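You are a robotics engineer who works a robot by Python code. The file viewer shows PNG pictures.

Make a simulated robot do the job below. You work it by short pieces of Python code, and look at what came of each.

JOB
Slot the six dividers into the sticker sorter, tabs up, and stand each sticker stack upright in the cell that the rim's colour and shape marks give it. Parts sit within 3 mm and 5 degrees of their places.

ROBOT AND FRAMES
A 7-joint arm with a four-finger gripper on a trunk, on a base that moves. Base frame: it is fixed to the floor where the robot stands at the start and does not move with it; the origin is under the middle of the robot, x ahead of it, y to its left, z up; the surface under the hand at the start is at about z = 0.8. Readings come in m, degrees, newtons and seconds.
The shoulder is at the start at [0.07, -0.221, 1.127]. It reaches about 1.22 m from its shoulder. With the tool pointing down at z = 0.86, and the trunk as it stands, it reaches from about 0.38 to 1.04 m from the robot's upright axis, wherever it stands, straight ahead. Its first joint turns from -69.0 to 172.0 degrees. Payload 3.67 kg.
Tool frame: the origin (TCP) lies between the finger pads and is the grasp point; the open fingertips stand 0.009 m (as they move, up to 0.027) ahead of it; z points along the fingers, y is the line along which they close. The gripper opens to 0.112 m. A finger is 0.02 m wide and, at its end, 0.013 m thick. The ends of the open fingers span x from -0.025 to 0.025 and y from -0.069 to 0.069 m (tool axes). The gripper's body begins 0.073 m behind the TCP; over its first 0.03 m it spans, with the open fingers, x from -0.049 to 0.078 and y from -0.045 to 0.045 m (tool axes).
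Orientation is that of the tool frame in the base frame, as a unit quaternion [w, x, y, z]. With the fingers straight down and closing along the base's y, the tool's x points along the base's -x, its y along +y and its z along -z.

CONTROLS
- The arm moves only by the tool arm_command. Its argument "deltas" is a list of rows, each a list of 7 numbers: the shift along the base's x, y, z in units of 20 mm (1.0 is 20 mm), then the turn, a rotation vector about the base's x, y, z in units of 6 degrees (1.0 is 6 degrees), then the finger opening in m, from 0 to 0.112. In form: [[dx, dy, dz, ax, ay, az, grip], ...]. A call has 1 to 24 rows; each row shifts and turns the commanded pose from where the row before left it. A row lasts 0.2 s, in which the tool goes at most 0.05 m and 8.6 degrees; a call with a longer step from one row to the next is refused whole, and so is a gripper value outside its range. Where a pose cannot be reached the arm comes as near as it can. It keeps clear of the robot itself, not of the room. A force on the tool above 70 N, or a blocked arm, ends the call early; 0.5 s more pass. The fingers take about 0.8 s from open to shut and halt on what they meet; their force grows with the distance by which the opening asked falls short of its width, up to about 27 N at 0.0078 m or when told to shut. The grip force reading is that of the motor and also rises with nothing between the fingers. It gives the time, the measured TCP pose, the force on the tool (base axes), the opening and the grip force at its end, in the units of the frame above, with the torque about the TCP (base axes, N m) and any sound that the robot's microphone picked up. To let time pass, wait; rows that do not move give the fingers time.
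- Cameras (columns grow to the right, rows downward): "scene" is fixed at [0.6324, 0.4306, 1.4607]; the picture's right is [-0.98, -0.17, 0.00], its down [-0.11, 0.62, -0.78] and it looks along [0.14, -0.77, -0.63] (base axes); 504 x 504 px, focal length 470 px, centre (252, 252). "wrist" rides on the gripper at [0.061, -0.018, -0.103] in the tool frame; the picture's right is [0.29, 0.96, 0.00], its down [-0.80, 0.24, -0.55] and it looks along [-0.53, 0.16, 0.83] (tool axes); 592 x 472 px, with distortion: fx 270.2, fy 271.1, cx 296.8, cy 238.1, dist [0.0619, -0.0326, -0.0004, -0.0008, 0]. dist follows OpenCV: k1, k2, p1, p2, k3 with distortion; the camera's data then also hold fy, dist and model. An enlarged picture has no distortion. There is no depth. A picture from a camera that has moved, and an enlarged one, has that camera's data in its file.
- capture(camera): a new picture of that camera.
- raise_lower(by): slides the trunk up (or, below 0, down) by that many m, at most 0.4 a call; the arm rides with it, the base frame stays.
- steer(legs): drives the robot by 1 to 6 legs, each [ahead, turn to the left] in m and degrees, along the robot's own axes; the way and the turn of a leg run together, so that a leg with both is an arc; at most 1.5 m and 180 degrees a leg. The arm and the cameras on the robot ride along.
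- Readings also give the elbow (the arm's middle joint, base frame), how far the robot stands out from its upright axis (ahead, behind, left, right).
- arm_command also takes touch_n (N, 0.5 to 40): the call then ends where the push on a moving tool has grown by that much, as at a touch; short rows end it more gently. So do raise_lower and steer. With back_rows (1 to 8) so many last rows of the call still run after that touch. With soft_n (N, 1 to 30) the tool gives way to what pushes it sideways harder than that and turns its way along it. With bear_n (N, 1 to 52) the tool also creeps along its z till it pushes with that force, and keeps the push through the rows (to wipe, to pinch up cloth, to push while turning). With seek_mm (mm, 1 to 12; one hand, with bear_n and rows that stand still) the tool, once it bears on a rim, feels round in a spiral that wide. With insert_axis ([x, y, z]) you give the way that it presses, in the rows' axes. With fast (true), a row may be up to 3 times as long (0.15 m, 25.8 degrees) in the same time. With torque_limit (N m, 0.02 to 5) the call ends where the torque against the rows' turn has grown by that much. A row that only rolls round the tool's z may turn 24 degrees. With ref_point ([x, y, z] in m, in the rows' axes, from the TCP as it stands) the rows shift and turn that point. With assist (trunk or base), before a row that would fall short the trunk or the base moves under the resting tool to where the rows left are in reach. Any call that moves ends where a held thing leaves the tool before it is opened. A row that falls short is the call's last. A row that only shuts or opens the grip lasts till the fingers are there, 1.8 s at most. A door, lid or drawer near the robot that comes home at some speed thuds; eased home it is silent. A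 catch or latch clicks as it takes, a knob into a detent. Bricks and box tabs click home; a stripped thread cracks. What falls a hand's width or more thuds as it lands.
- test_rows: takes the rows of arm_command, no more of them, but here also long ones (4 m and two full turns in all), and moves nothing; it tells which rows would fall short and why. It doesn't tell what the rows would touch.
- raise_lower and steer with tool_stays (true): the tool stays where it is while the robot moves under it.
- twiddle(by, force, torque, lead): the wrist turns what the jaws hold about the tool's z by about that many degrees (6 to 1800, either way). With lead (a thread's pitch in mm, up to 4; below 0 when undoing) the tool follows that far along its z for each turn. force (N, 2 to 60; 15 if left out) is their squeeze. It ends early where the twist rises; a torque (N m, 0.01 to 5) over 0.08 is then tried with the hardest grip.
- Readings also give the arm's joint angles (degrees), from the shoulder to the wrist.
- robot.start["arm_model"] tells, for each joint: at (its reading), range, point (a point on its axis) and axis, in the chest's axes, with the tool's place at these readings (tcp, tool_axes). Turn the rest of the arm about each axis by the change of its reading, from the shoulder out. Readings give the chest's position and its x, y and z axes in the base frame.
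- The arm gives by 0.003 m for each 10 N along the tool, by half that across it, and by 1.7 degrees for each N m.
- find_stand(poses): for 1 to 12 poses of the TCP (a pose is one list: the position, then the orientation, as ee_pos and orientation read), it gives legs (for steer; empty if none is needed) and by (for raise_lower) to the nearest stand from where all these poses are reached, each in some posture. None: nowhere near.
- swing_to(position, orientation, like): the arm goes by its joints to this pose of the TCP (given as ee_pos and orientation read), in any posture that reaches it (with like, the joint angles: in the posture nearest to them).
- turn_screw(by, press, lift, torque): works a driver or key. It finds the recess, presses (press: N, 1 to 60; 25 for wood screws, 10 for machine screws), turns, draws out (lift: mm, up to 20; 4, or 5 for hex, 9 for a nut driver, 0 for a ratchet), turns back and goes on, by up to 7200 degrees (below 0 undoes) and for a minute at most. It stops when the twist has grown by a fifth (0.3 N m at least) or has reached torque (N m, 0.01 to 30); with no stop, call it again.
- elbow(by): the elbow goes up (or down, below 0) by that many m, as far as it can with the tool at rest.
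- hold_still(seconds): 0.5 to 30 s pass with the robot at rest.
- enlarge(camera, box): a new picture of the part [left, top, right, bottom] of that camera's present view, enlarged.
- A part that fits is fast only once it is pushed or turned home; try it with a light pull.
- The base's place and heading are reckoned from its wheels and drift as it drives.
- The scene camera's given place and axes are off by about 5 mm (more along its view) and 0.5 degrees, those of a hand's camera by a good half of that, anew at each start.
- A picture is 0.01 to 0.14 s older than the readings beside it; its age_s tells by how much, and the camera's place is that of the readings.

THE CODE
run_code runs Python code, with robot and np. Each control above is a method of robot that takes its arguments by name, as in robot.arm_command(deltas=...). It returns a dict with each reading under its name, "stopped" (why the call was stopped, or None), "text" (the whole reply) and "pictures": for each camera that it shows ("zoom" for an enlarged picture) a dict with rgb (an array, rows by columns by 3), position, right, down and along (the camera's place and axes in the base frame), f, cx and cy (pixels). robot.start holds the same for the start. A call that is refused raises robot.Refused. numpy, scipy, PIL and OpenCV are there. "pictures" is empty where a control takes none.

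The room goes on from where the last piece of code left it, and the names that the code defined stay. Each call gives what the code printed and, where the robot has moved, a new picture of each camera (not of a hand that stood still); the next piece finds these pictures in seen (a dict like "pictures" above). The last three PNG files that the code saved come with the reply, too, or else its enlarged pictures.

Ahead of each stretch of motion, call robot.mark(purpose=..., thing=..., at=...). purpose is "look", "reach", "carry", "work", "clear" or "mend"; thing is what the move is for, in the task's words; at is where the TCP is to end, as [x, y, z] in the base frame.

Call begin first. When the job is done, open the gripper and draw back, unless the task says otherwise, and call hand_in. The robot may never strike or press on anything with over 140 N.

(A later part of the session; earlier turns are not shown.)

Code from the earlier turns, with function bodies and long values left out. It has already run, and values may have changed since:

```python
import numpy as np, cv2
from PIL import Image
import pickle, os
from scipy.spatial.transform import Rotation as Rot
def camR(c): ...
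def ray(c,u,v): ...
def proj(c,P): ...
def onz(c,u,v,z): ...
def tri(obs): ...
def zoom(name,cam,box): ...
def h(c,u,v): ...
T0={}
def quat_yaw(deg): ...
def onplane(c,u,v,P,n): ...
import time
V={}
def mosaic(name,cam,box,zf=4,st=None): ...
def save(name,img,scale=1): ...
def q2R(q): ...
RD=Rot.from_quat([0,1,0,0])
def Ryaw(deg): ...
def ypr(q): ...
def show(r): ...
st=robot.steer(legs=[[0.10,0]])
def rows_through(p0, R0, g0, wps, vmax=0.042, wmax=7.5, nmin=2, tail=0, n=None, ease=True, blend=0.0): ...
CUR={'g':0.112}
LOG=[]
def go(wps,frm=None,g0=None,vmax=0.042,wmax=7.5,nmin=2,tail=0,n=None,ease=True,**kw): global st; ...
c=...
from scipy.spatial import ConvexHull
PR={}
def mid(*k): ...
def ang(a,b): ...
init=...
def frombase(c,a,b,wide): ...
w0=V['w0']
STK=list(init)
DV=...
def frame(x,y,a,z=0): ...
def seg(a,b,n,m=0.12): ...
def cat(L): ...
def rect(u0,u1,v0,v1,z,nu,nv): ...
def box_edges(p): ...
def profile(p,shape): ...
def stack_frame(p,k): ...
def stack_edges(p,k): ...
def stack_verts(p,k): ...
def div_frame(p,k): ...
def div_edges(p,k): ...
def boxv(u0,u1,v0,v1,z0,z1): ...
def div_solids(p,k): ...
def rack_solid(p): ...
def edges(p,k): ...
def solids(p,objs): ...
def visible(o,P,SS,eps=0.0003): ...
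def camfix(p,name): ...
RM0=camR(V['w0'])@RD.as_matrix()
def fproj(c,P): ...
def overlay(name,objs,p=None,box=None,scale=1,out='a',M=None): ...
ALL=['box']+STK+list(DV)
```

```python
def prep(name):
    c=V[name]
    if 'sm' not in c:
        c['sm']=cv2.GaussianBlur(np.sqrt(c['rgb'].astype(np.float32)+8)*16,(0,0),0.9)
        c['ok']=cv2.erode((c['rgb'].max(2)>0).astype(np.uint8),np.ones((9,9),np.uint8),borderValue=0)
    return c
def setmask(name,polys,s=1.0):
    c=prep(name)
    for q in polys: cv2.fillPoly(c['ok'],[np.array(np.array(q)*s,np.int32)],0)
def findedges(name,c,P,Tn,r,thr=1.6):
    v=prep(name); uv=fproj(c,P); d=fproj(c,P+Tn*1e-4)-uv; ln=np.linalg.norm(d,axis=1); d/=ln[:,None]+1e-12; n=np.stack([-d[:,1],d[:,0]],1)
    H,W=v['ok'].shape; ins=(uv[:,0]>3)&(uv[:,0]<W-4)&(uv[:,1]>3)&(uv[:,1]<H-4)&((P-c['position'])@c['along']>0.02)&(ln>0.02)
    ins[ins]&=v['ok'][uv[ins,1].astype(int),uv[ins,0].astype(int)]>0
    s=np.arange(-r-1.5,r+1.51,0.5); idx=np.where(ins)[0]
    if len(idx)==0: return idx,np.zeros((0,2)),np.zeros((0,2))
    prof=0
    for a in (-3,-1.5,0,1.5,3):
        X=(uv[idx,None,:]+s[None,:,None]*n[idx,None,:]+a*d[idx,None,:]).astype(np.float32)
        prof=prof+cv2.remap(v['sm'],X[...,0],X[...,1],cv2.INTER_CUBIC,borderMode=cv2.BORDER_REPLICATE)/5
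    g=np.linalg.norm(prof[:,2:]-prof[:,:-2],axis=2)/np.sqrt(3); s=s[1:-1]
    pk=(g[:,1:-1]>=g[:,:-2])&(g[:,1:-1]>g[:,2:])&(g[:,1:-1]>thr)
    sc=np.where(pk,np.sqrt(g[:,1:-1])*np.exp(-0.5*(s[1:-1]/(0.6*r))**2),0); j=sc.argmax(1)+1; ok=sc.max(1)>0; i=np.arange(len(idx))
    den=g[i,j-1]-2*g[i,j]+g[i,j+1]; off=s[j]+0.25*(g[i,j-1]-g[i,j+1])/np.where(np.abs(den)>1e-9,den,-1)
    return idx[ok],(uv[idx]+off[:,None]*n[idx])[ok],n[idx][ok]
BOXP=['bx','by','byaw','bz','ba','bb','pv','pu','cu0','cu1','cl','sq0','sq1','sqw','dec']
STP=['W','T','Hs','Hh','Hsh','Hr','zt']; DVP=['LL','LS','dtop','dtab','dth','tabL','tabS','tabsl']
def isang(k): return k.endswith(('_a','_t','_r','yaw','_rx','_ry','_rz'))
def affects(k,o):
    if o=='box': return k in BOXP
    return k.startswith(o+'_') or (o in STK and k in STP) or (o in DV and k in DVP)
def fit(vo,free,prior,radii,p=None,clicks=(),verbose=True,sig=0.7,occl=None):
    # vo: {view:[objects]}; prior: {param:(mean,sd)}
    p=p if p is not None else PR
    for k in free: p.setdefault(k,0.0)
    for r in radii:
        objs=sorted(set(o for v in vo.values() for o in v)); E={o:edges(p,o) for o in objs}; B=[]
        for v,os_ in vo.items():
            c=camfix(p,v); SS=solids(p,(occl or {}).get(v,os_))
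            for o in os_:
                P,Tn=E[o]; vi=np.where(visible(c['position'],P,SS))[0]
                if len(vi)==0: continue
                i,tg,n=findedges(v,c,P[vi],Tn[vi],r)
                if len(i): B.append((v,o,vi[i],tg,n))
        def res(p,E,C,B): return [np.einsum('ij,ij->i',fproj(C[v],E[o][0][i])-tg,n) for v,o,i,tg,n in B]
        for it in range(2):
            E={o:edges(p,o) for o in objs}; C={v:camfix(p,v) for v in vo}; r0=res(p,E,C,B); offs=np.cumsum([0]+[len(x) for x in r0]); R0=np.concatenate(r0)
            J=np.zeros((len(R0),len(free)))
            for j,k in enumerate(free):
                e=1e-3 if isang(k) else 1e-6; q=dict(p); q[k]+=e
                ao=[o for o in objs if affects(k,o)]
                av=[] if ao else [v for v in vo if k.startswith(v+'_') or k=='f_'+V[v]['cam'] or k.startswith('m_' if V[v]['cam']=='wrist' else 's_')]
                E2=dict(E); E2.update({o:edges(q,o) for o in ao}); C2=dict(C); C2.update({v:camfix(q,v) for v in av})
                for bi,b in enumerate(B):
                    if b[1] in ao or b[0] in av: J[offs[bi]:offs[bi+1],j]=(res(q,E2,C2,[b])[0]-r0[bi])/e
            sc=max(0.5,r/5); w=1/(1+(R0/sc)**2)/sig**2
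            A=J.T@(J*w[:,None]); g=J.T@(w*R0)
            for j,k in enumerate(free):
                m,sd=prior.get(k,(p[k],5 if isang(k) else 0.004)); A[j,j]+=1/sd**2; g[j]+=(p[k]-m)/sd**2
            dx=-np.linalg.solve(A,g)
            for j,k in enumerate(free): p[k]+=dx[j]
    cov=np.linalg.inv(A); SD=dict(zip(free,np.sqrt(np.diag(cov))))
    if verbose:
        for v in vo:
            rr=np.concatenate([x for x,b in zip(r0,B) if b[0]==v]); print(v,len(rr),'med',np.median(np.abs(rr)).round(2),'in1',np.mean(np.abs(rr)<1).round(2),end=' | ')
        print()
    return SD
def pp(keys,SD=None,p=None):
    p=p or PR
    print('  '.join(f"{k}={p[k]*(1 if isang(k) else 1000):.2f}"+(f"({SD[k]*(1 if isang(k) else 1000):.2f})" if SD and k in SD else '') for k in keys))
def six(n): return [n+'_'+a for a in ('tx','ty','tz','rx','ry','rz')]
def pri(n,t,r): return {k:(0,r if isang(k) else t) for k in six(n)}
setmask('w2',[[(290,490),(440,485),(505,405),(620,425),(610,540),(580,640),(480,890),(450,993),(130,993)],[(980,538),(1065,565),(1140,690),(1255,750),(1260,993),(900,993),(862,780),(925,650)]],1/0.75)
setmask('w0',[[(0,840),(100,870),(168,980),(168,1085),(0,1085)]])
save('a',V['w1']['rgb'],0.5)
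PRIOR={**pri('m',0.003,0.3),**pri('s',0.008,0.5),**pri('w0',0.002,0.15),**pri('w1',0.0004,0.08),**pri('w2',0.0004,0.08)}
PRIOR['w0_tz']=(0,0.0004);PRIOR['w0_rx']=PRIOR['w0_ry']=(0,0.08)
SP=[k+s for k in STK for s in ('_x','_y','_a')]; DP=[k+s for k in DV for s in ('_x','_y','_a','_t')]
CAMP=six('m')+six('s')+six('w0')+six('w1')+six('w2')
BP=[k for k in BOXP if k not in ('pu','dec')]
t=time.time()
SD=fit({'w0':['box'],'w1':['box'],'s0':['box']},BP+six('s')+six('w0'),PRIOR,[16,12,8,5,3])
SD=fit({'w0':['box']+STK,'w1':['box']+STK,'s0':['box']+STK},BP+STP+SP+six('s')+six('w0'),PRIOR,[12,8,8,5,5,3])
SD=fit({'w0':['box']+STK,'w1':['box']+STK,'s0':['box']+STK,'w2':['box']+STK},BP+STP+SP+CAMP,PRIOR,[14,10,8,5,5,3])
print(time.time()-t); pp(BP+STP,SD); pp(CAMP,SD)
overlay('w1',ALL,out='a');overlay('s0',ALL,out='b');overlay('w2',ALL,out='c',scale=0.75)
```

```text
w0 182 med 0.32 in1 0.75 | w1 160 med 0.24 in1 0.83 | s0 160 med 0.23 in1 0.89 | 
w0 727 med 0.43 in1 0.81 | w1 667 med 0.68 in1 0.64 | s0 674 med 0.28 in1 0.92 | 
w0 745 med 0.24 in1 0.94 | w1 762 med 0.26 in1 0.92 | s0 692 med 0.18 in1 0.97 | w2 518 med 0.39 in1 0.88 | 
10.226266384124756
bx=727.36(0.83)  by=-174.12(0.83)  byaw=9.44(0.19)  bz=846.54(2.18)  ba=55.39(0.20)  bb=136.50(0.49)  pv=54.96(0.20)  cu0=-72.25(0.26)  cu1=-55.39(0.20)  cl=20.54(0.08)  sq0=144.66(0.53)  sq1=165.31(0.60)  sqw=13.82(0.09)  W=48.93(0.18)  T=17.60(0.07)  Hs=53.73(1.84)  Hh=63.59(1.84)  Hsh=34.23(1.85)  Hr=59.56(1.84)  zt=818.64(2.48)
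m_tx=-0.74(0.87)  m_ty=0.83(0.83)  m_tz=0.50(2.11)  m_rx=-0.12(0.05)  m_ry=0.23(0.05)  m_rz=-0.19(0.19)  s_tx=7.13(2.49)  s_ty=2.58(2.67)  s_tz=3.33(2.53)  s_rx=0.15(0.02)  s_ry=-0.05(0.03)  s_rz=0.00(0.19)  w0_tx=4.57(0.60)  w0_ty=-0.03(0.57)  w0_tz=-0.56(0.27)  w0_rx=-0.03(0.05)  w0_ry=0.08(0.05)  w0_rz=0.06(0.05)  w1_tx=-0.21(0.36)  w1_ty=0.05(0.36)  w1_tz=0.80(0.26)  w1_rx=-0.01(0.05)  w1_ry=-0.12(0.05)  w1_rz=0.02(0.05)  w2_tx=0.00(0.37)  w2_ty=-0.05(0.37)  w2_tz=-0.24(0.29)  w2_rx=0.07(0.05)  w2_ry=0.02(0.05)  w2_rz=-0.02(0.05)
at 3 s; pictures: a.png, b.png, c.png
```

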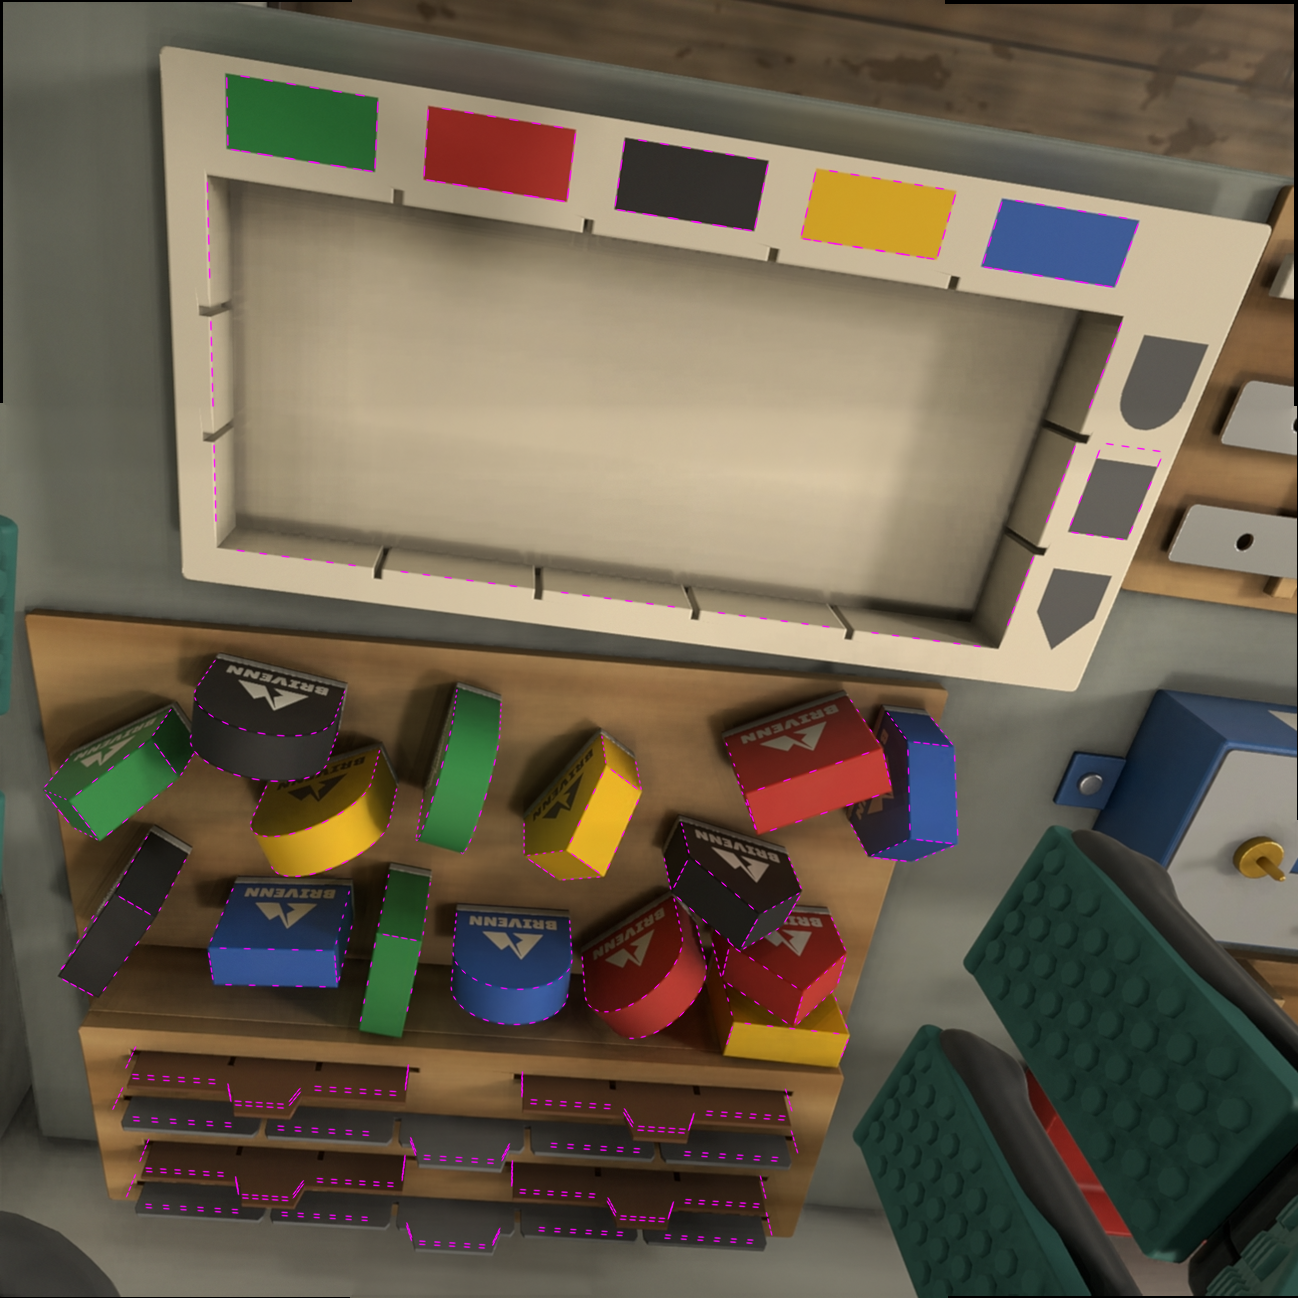

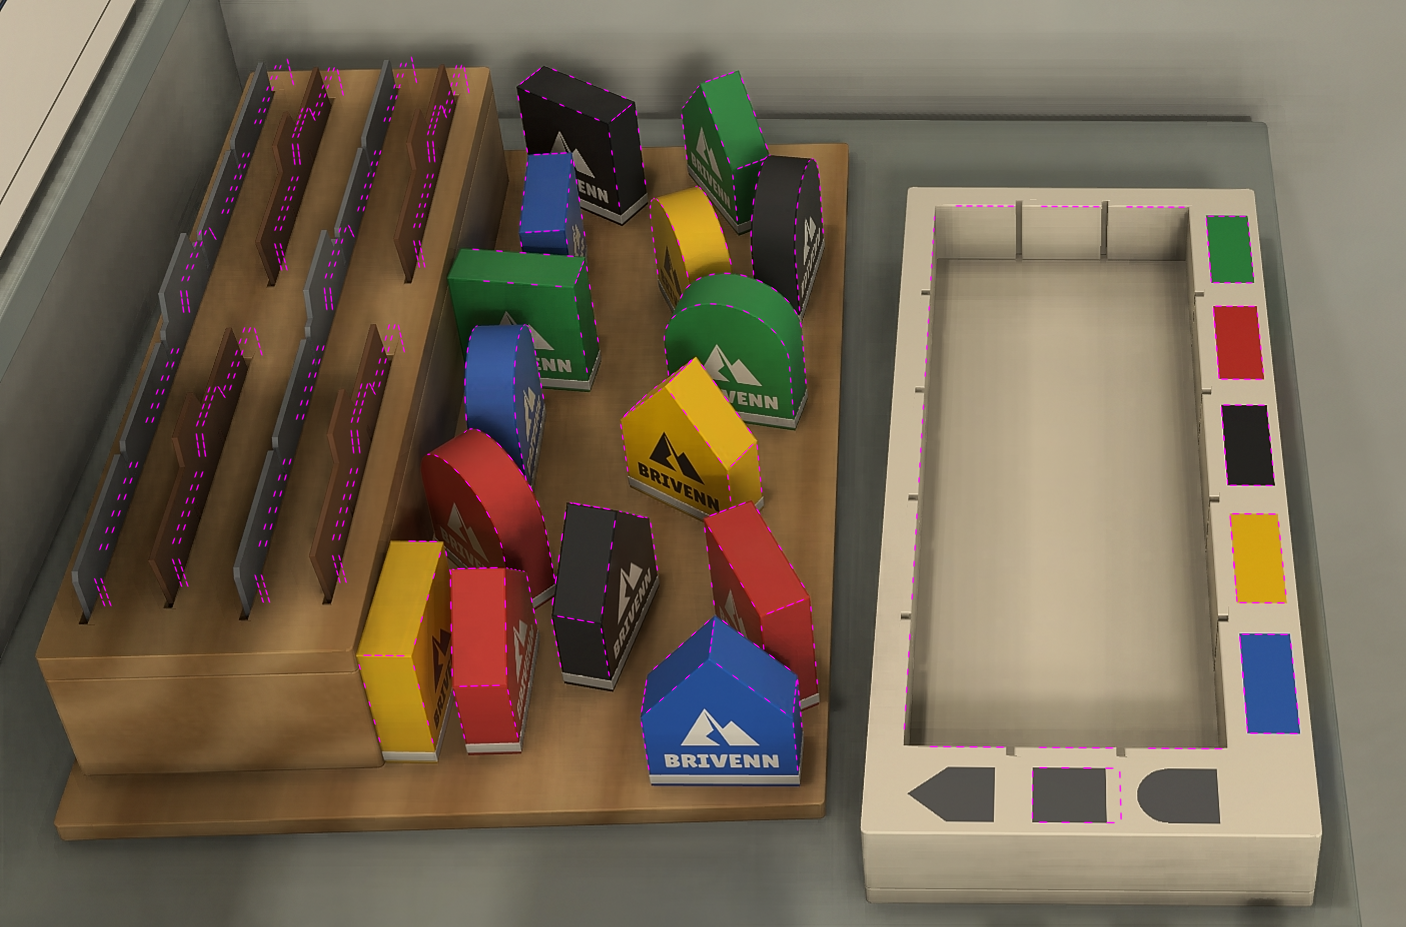

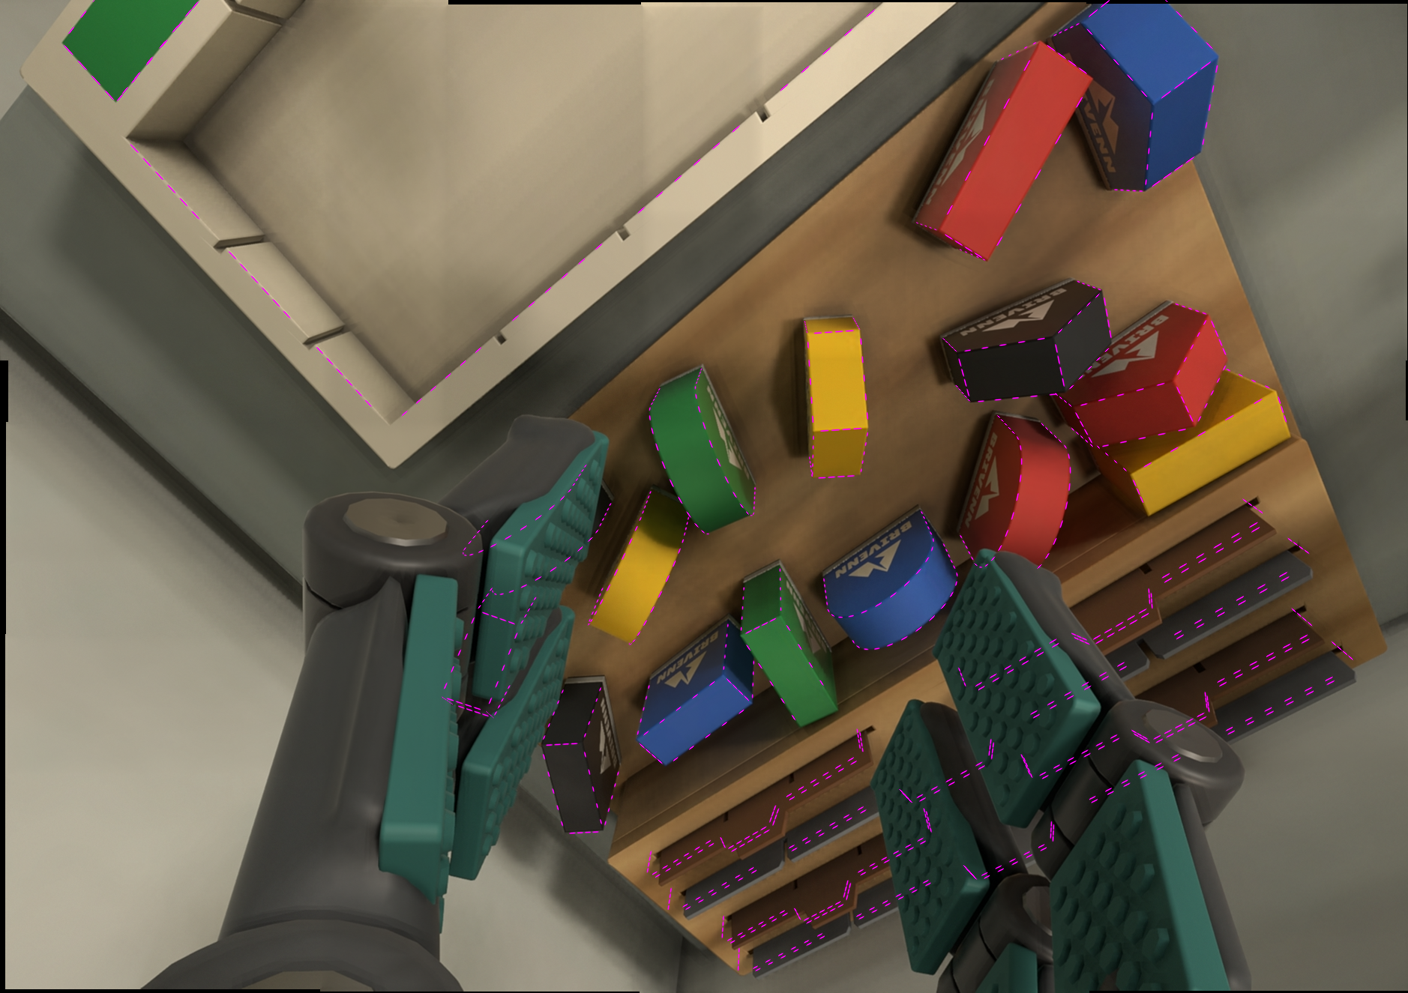

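```python
e=frame(0,0,PR['byaw'])[0][:,0]
PR['bx']+=0.0023*e[0];PR['by']+=0.0023*e[1];PR['ba']=0.0531;PR['cu0']-=0.0023;PR['cu1']-=0.0023;PR['sqw']=0.0115
for k in DV: PR[k+'_x']+=0.0058;PR[k+'_y']+=0.002
PR['rx']+=0.0058;PR['ry']+=0.002;PR['rz']-=0.002;PR['dtop']-=0.002;PR['LL']=0.279;PR['LS']=0.1115
PRIOR['zt']=(0.8186,0.0005)
SD=fit({v:['box']+STK for v in ('w0','w1','w2','s0')},BP+STP+SP+CAMP,PRIOR,[4,3,3])
SD2=fit({v:list(DV) for v in ('w0','w1','w2','s0')},[k+s for k in DV for s in ('_x','_y')]+['dtop'],PRIOR,[8,6,5])
SD2=fit({v:list(DV) for v in ('w0','w1','w2','s0')},DP+DVP,PRIOR,[5,4,3,2,2])
pp(BP+STP,SD); pp(CAMP,SD);pp(DVP,SD2);pp(DP,SD2)
overlay('w1',ALL,box=(70,1020,860,1290),scale=1.7,out='a');overlay('s0',ALL,box=(30,40,520,660),scale=1.8,out='b')
z=robot.enlarge(camera='wrist',box=[75,40,174,119])['pictures']['zoom'];save('c',z['rgb'],2)
```

```text
w0 737 med 0.26 in1 0.94 | w1 760 med 0.26 in1 0.92 | w2 528 med 0.36 in1 0.87 | s0 681 med 0.18 in1 0.96 | 
w0 366 med 0.53 in1 0.68 | w1 387 med 0.69 in1 0.67 | w2 218 med 1.01 in1 0.5 | s0 375 med 1.23 in1 0.42 | 
w0 368 med 0.29 in1 0.89 | w1 379 med 0.2 in1 0.89 | w2 203 med 0.2 in1 0.95 | s0 360 med 0.23 in1 0.9 | 
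bx=729.49(0.82)  by=-173.92(0.82)  byaw=9.43(0.19)  bz=846.60(1.60)  ba=53.10(0.20)  bb=136.45(0.48)  pv=54.93(0.19)  cu0=-74.49(0.27)  cu1=-57.64(0.21)  cl=20.53(0.08)  sq0=144.58(0.51)  sq1=165.23(0.58)  sqw=11.54(0.06)  W=48.92(0.17)  T=17.59(0.06)  Hs=53.84(1.56)  Hh=63.68(1.56)  Hsh=34.31(1.58)  Hr=59.67(1.56)  zt=818.60(0.49)
m_tx=-0.66(0.86)  m_ty=0.77(0.83)  m_tz=0.58(1.73)  m_rx=-0.10(0.05)  m_ry=0.22(0.05)  m_rz=-0.18(0.19)  s_tx=7.00(2.49)  s_ty=2.11(2.62)  s_tz=3.16(2.32)  s_rx=0.15(0.02)  s_ry=-0.05(0.03)  s_rz=0.00(0.19)  w0_tx=4.65(0.59)  w0_ty=0.00(0.57)  w0_tz=-0.55(0.27)  w0_rx=-0.03(0.05)  w0_ry=0.09(0.05)  w0_rz=0.06(0.05)  w1_tx=-0.20(0.36)  w1_ty=0.05(0.36)  w1_tz=0.81(0.26)  w1_rx=-0.00(0.05)  w1_ry=-0.12(0.05)  w1_rz=0.03(0.05)  w2_tx=0.00(0.37)  w2_ty=-0.04(0.37)  w2_tz=-0.27(0.29)  w2_rx=0.06(0.05)  w2_ry=0.01(0.05)  w2_rz=-0.03(0.05)
LL=278.67(0.12)  LS=109.85(0.06)  dtop=895.77(0.03)  dtab=10.81(0.04)  dth=2.04(0.03)  tabL=16.83(0.10)  tabS=10.73(0.08)  tabsl=3.04(0.15)
L1_x=1002.31(0.03)  L1_y=-159.93(0.05)  L1_a=11.92(0.01)  L1_t=0.07(0.27)  L2_x=1051.43(0.05)  L2_y=-149.87(0.06)  L2_a=11.40(0.02)  L2_t=4.52(0.42)  S1R_x=963.55(0.03)  S1R_y=-87.98(0.04)  S1R_a=11.94(0.05)  S1R_t=4.40(0.26)  S2R_x=1013.48(0.04)  S2R_y=-77.41(0.04)  S2R_a=11.96(0.06)  S2R_t=4.33(0.32)  S1L_x=995.99(0.04)  S1L_y=-241.63(0.04)  S1L_a=11.91(0.05)  S1L_t=4.34(0.27)  S2L_x=1045.97(0.04)  S2L_y=-231.07(0.05)  S2L_a=11.90(0.05)  S2L_t=4.49(0.29)
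at 3 s; pictures: a.png, b.png, c.png
```

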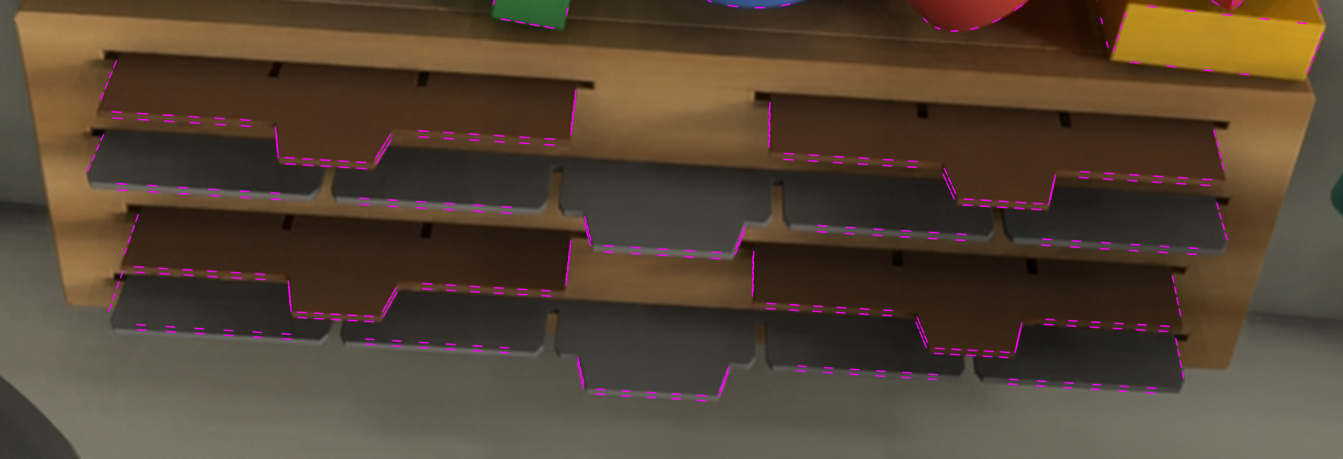

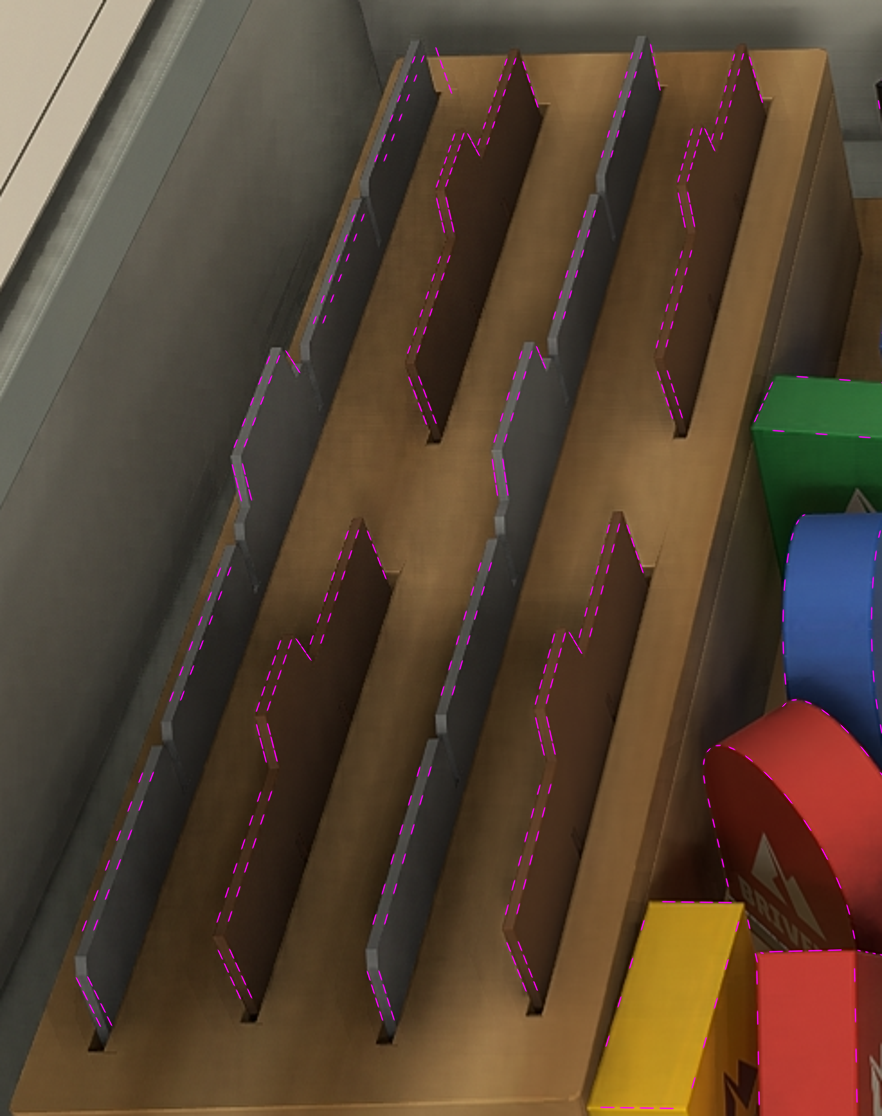

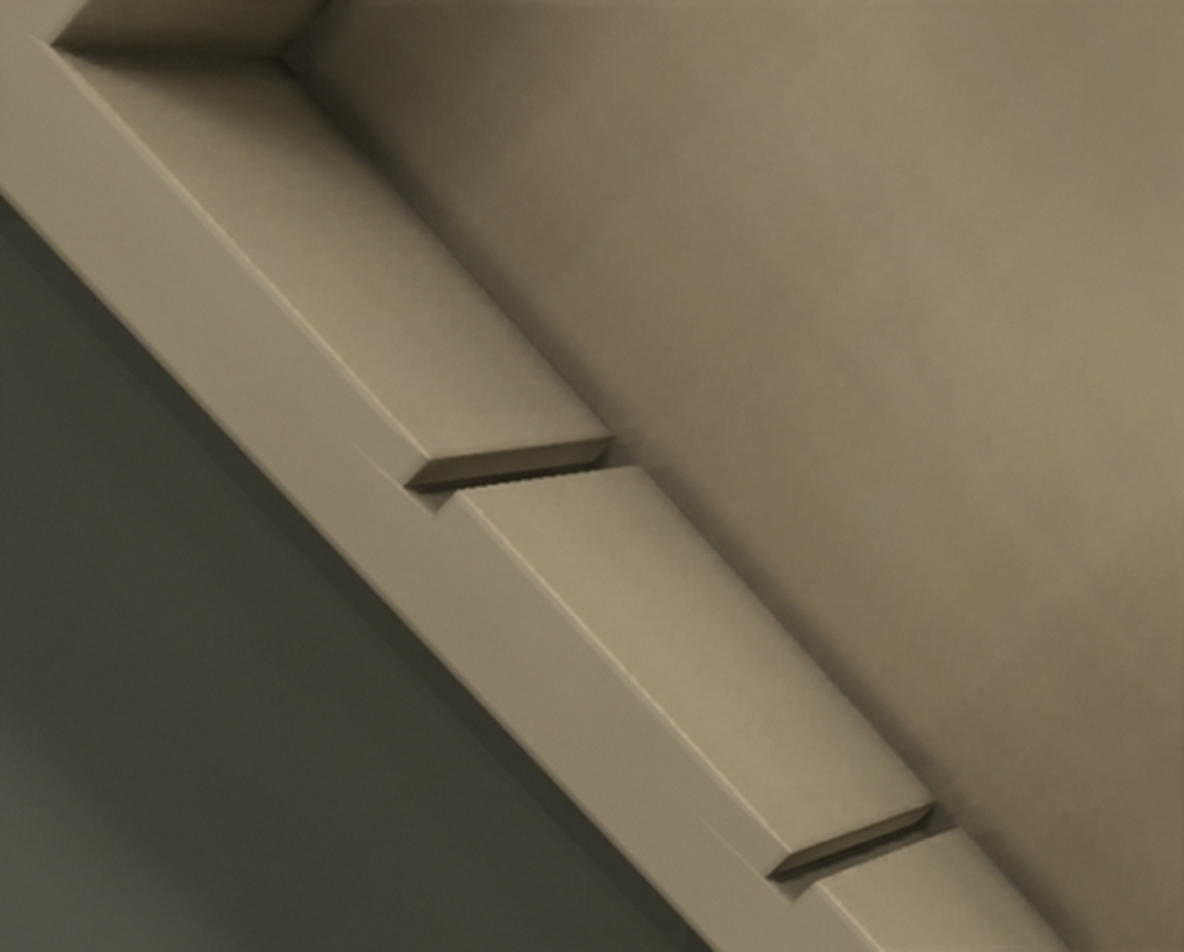

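```python
_box_edges0=box_edges
def box_edges(p):
    P0,T0_=_box_edges0(p); L=[]; w=p['sw']; d=p['sd']; H=p['bdepth']
    for s in (-1,1):
        for uc in (-p['pu']/2,p['pu']/2):
            for e in (-w,w): L+=[seg((uc+e,s*p['bb'],0),(uc+e,s*(p['bb']+d),0),1),seg((uc+e,s*p['bb'],0),(uc+e,s*p['bb'],-H),6)]
            L.append(seg((uc-w,s*(p['bb']+d),0),(uc+w,s*(p['bb']+d),0),1))
        for vc in p['pv']*np.array([-1.5,-.5,.5,1.5]):
            for e in (-w,w): L+=[seg((s*p['ba'],vc+e,0),(s*(p['ba']+d),vc+e,0),1),seg((s*p['ba'],vc+e,0),(s*p['ba'],vc+e,-H),5)]
            L.append(seg((s*(p['ba']+d),vc-w,0),(s*(p['ba']+d),vc+w,0),1))
    P,Tn=cat(L);R,t=frame(p['bx'],p['by'],p['byaw'],p['bz']); return np.vstack([P0,P@R.T+t]),np.vstack([T0_,Tn@R.T])
_solids0=solids
def solids(p,objs):
    R,t=frame(p['bx'],p['by'],p['byaw'],p['bz']);a,b=p['ba'],p['bb']
    S=[boxv(-0.079,-a,-0.148,0.17,-0.035,0),boxv(a,0.065,-0.148,0.17,-0.035,0),boxv(-a,a,-0.148,-b,-0.035,0),boxv(-a,a,b,0.17,-0.035,0)]
    return _solids0(p,objs)+[ConvexHull(s@R.T+t).equations for s in S]
PR.update(bdepth=0.03,pu=0.036,sw=0.0015,sd=0.0033); BOXP+=['sw','sd','bdepth']; BP=[k for k in BOXP if k not in ('dec','bdepth')]
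for k in ('L1','L2'): PR[k+'_t']=4.4;PR[k+'_a']=11.92
PR['L2_x']=PR['L1_x']+0.0499;PR['L2_y']=PR['L1_y']+0.0105
VO={v:ALL for v in ('w0','w1','w2','s0')}
SD=fit(VO,BP+STP+SP+CAMP+DP+DVP,PRIOR,[3,3,2,2])
pp(BP+STP,SD); pp(CAMP,SD);pp(DVP,SD);pp(DP,SD)
def b2l(P,p=None):
    p=p or PR;R,t=frame(p['bx'],p['by'],p['byaw'],p['bz']); return (np.array(P)-t)@R
def l2b(P,p=None):
    p=p or PR;R,t=frame(p['bx'],p['by'],p['byaw'],p['bz']); return np.array(P)@R.T+t
cs=camfix(PR,'s0')
for uv in [(970,259),(1060,259.5),(1150,260)]: print('floor',b2l(onplane(cs,*uv,l2b([0,-PR['bb'],0]),frame(0,0,PR['byaw'])[0][:,1]))*1000)
print('bottom',b2l(onplane(cs,1090,903,l2b([0,0.170,0]),frame(0,0,PR['byaw'])[0][:,1]))*1000, b2l(onz(cs,1090,832,PR['bz']))*1000)
robot.mark(purpose='reach',thing='first long divider',at=[PR['L1_x'],PR['L1_y'],0.908])
go([([PR['L1_x']-0.012,PR['L1_y']-0.0025,0.985],Ryaw(PR['L1_a']-90),0.016)])
```

```text
w0 1212 med 0.24 in1 0.94 | w1 1248 med 0.22 in1 0.92 | w2 778 med 0.27 in1 0.87 | s0 1169 med 0.2 in1 0.93 | 
bx=729.32(0.77)  by=-173.72(0.77)  byaw=9.42(0.17)  bz=846.64(1.48)  ba=53.14(0.17)  bb=136.44(0.43)  pv=54.96(0.17)  pu=37.62(0.14)  cu0=-74.46(0.24)  cu1=-57.60(0.18)  cl=20.53(0.07)  sq0=144.59(0.46)  sq1=165.23(0.52)  sqw=11.55(0.06)  sw=1.26(0.02)  sd=3.41(0.05)  W=48.93(0.16)  T=17.60(0.06)  Hs=53.92(1.46)  Hh=63.73(1.46)  Hsh=34.35(1.47)  Hr=59.75(1.46)  zt=818.60(0.49)
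m_tx=-0.30(0.81)  m_ty=0.94(0.79)  m_tz=0.52(1.62)  m_rx=-0.10(0.05)  m_ry=0.20(0.05)  m_rz=-0.19(0.18)  s_tx=6.85(2.29)  s_ty=2.33(2.34)  s_tz=3.37(2.13)  s_rx=0.16(0.02)  s_ry=-0.06(0.02)  s_rz=-0.00(0.17)  w0_tx=4.78(0.54)  w0_ty=-0.02(0.54)  w0_tz=-0.56(0.26)  w0_rx=-0.02(0.05)  w0_ry=0.10(0.05)  w0_rz=0.06(0.05)  w1_tx=-0.23(0.36)  w1_ty=0.04(0.35)  w1_tz=0.76(0.25)  w1_rx=0.01(0.05)  w1_ry=-0.13(0.05)  w1_rz=0.02(0.05)  w2_tx=0.02(0.36)  w2_ty=-0.05(0.36)  w2_tz=-0.21(0.28)  w2_rx=0.04(0.05)  w2_ry=0.02(0.05)  w2_rz=-0.02(0.05)
LL=278.60(0.88)  LS=109.87(0.35)  dtop=895.93(1.45)  dtab=10.83(0.06)  dth=2.03(0.02)  tabL=16.91(0.11)  tabS=10.74(0.09)  tabsl=3.02(0.15)
L1_x=1002.19(0.75)  L1_y=-159.71(0.75)  L1_a=11.93(0.18)  L1_t=-0.04(0.27)  L2_x=1052.14(0.86)  L2_y=-149.33(0.85)  L2_a=11.93(0.18)  L2_t=-0.27(0.28)  S1R_x=963.41(0.81)  S1R_y=-87.77(0.82)  S1R_a=11.94(0.18)  S1R_t=4.25(0.26)  S2R_x=1013.35(0.89)  S2R_y=-77.20(0.90)  S2R_a=11.97(0.18)  S2R_t=4.23(0.32)  S1L_x=995.89(0.69)  S1L_y=-241.42(0.68)  S1L_a=11.91(0.18)  S1L_t=4.36(0.27)  S2L_x=1045.86(0.79)  S2L_y=-230.85(0.78)  S2L_a=11.91(0.18)  S2L_t=4.51(0.29)
floor [  39.1012 -136.4438  -28.9918]
floor [   1.4756 -136.4438  -28.9847]
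floor [ -36.1239 -136.4438  -28.9776]
bottom [ -7.0866 170.     -35.6647] [ -6.469  168.7429  -0.    ]
t 5.7 pos [0.9902, -0.1646, 0.9855] ypr [-77.98   0.13   0.34] F [-0.3, 0.3, 0.1] T [0.02, 0.0, -0.03] gap 0.0156 gf 0.1 stop None
   j [132.3, -13.2, -10.7, 78.2, 20.4, -56.3, 68.8] base [0.0986, -0.0002, 0.0] chest [0.1017, -0.0006, 1.1277] []
   rows 7 err mm [ 0.01 -2.39  0.5 ] deg [ 0.19 -0.31  0.09]
at 6 s; pictures: scene, wrist
```

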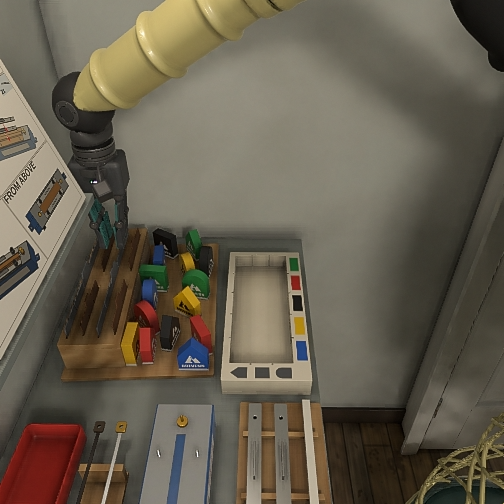

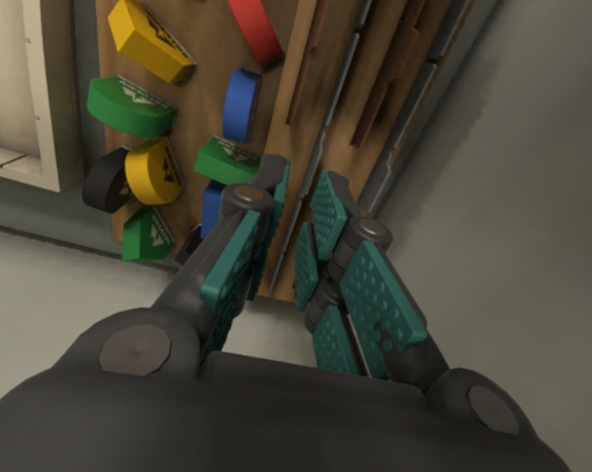

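```python
c=mosaic('w3','wrist',[0,0,500,345],4,st); save('a',c['rgb'],0.7)
c=mosaic('s3','scene',[55,130,150,300],6,st); save('b',c['rgb'])
c=V['w3'];R=q2R(c['q']).as_matrix(); print(R.T@(c['position']-c['ee']),(camR(c)@R).round(4).tolist())
def camtool(c):
    Rt=camR(c).T@RM0; return np.array(c['position'])-Rt@np.array([0.061,-0.018,-0.103]),(Rot.from_matrix(Rt)*RD.inv()).as_euler('ZYX',degrees=True)
for k in ('w0','w1','w2','w3'): print(k,*camtool(V[k]),V[k]['ee'],ypr(V[k]['q']))
```

```text
[ 0.0634 -0.0192 -0.1036] [[0.2874, 0.9578, 0.0], [-0.7964, 0.239, -0.5555], [-0.5321, 0.1596, 0.8315]]
w0 [ 0.6393 -0.2107  1.1214] [0. 0. 0.] [ 0.6387 -0.2112  1.1209] [0. 0. 0.]
w1 [ 0.7419 -0.212   1.1202] [-0.0837  0.1933 -0.0196] [ 0.7413 -0.2118  1.1193] [-0.1146  0.1146 -0.0001]
w2 [ 0.8489 -0.1694  1.0514] [-42.0431   0.0578  -0.3277] [ 0.8488 -0.1708  1.0507] [-41.9433  -0.082   -0.2139]
w3 [ 0.9886 -0.1625  0.9861] [-77.9906   0.0958   0.3529] [ 0.9902 -0.1646  0.9855] [-77.9816   0.1273   0.3394]
at 6 s; pictures: a.png, b.png
```

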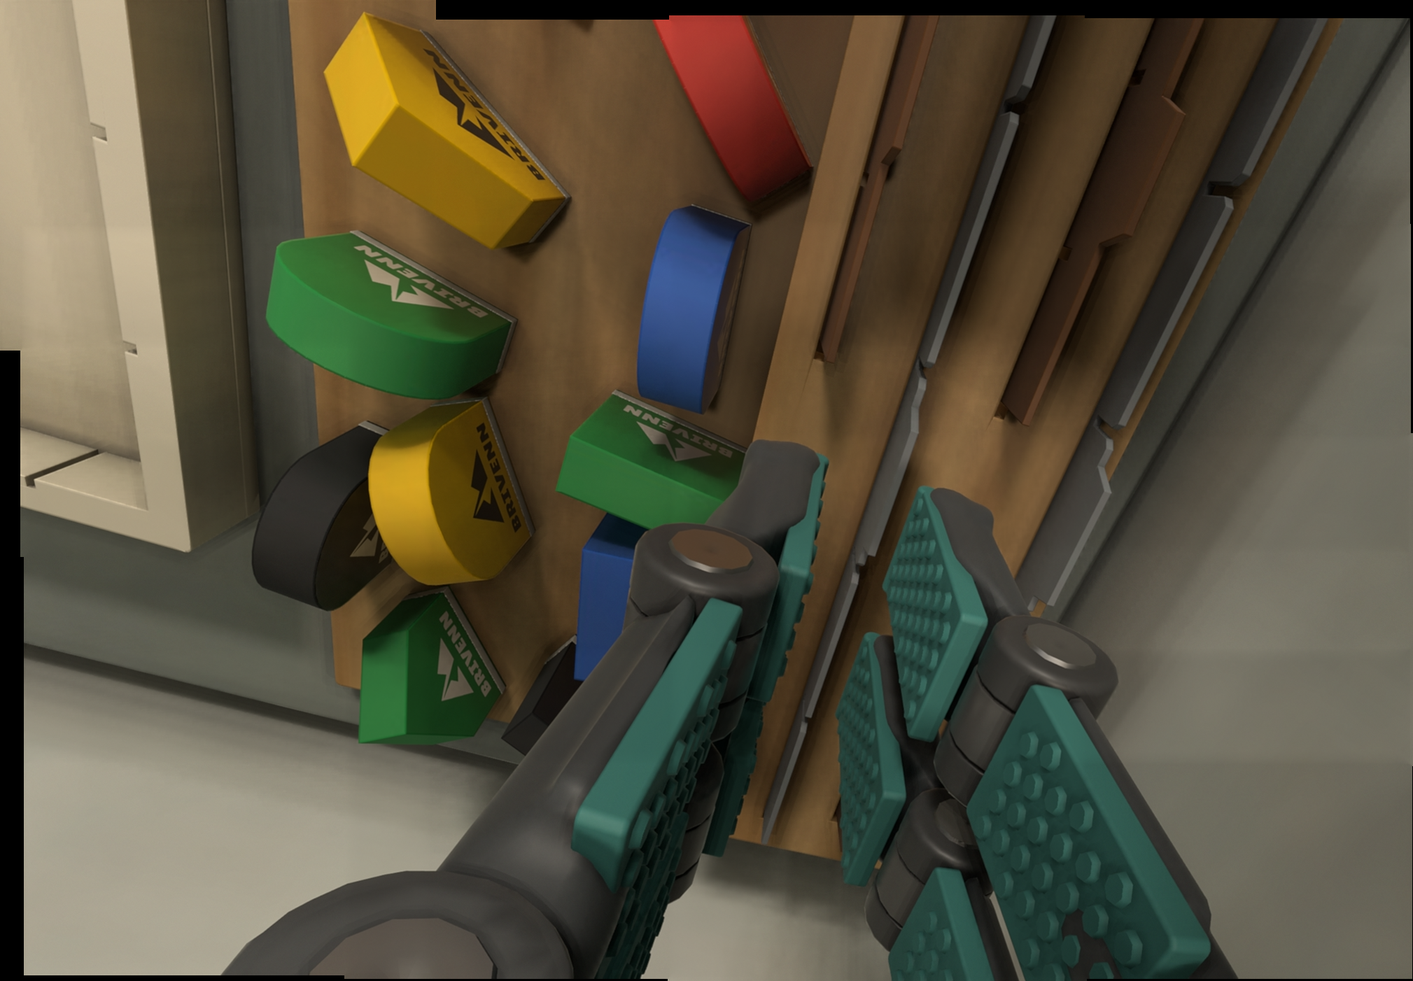

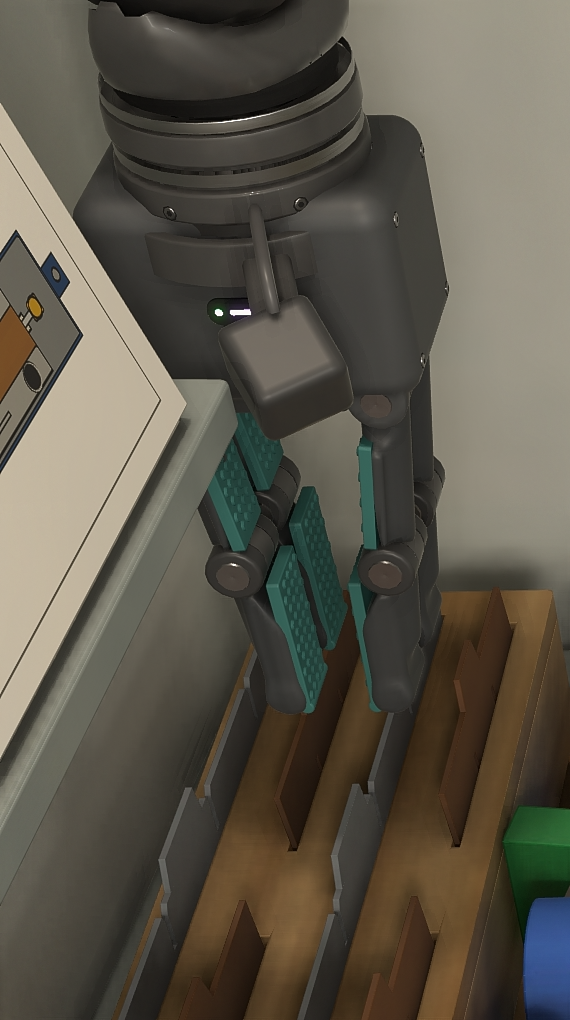

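```python
fs=sorted(os.listdir('.')); print([f for f in fs if 'zoom' not in f])
zoom('u1','wrist',[440,0,592,160]); zoom('u2','scene',[0,0,250,250])
```

```text
['.link', '.mark', '.new', '.shown', 'a.png', 'b.png', 'c.png', 'now.json', 'pics', 'printed.txt', 'w0.png', 'wC.png', 'wD.png']
at 6 s; pictures: 117_zoom.png, 118_zoom.png
```

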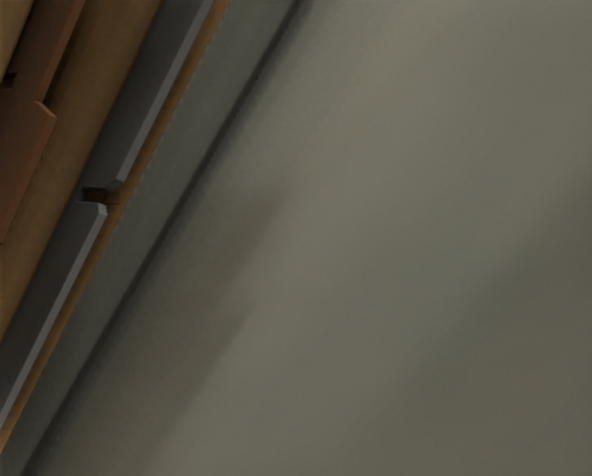

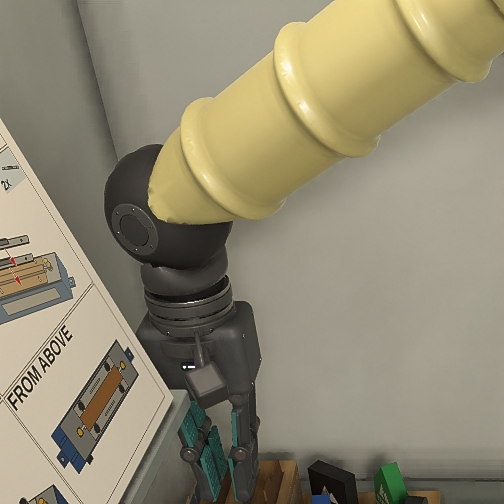

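```python
print([f for f in sorted(os.listdir('pics')) if 'zoom' not in f])
ws=[f for f in sorted(os.listdir('pics')) if 'wrist' in f and f.endswith('.png')]
ims=[np.array(Image.open('pics/'+f).convert('RGB').crop((492,352,592,472)).resize((500,600),Image.BICUBIC)) for f in ws[-4:]]
print(ws[-4:]); save('a',np.hstack(ims))
```

```text
['000_scene.json', '000_scene.png', '000_wrist.json', '000_wrist.png', '001_scene.json', '001_scene.png', '001_wrist.json', '001_wrist.png', '027_scene.json', '027_scene.png', '027_wrist.json', '027_wrist.png', '058_scene.json', '058_scene.png', '058_wrist.json', '058_wrist.png', '069_scene.json', '069_scene.png', '069_wrist.json', '069_wrist.png', '091_scene.json', '091_scene.png', '091_wrist.json', '091_wrist.png', '094_scene.json', '094_scene.png', '094_wrist.json', '094_wrist.png']
['058_wrist.png', '069_wrist.png', '091_wrist.png', '094_wrist.png']
at 6 s; pictures: a.png
```

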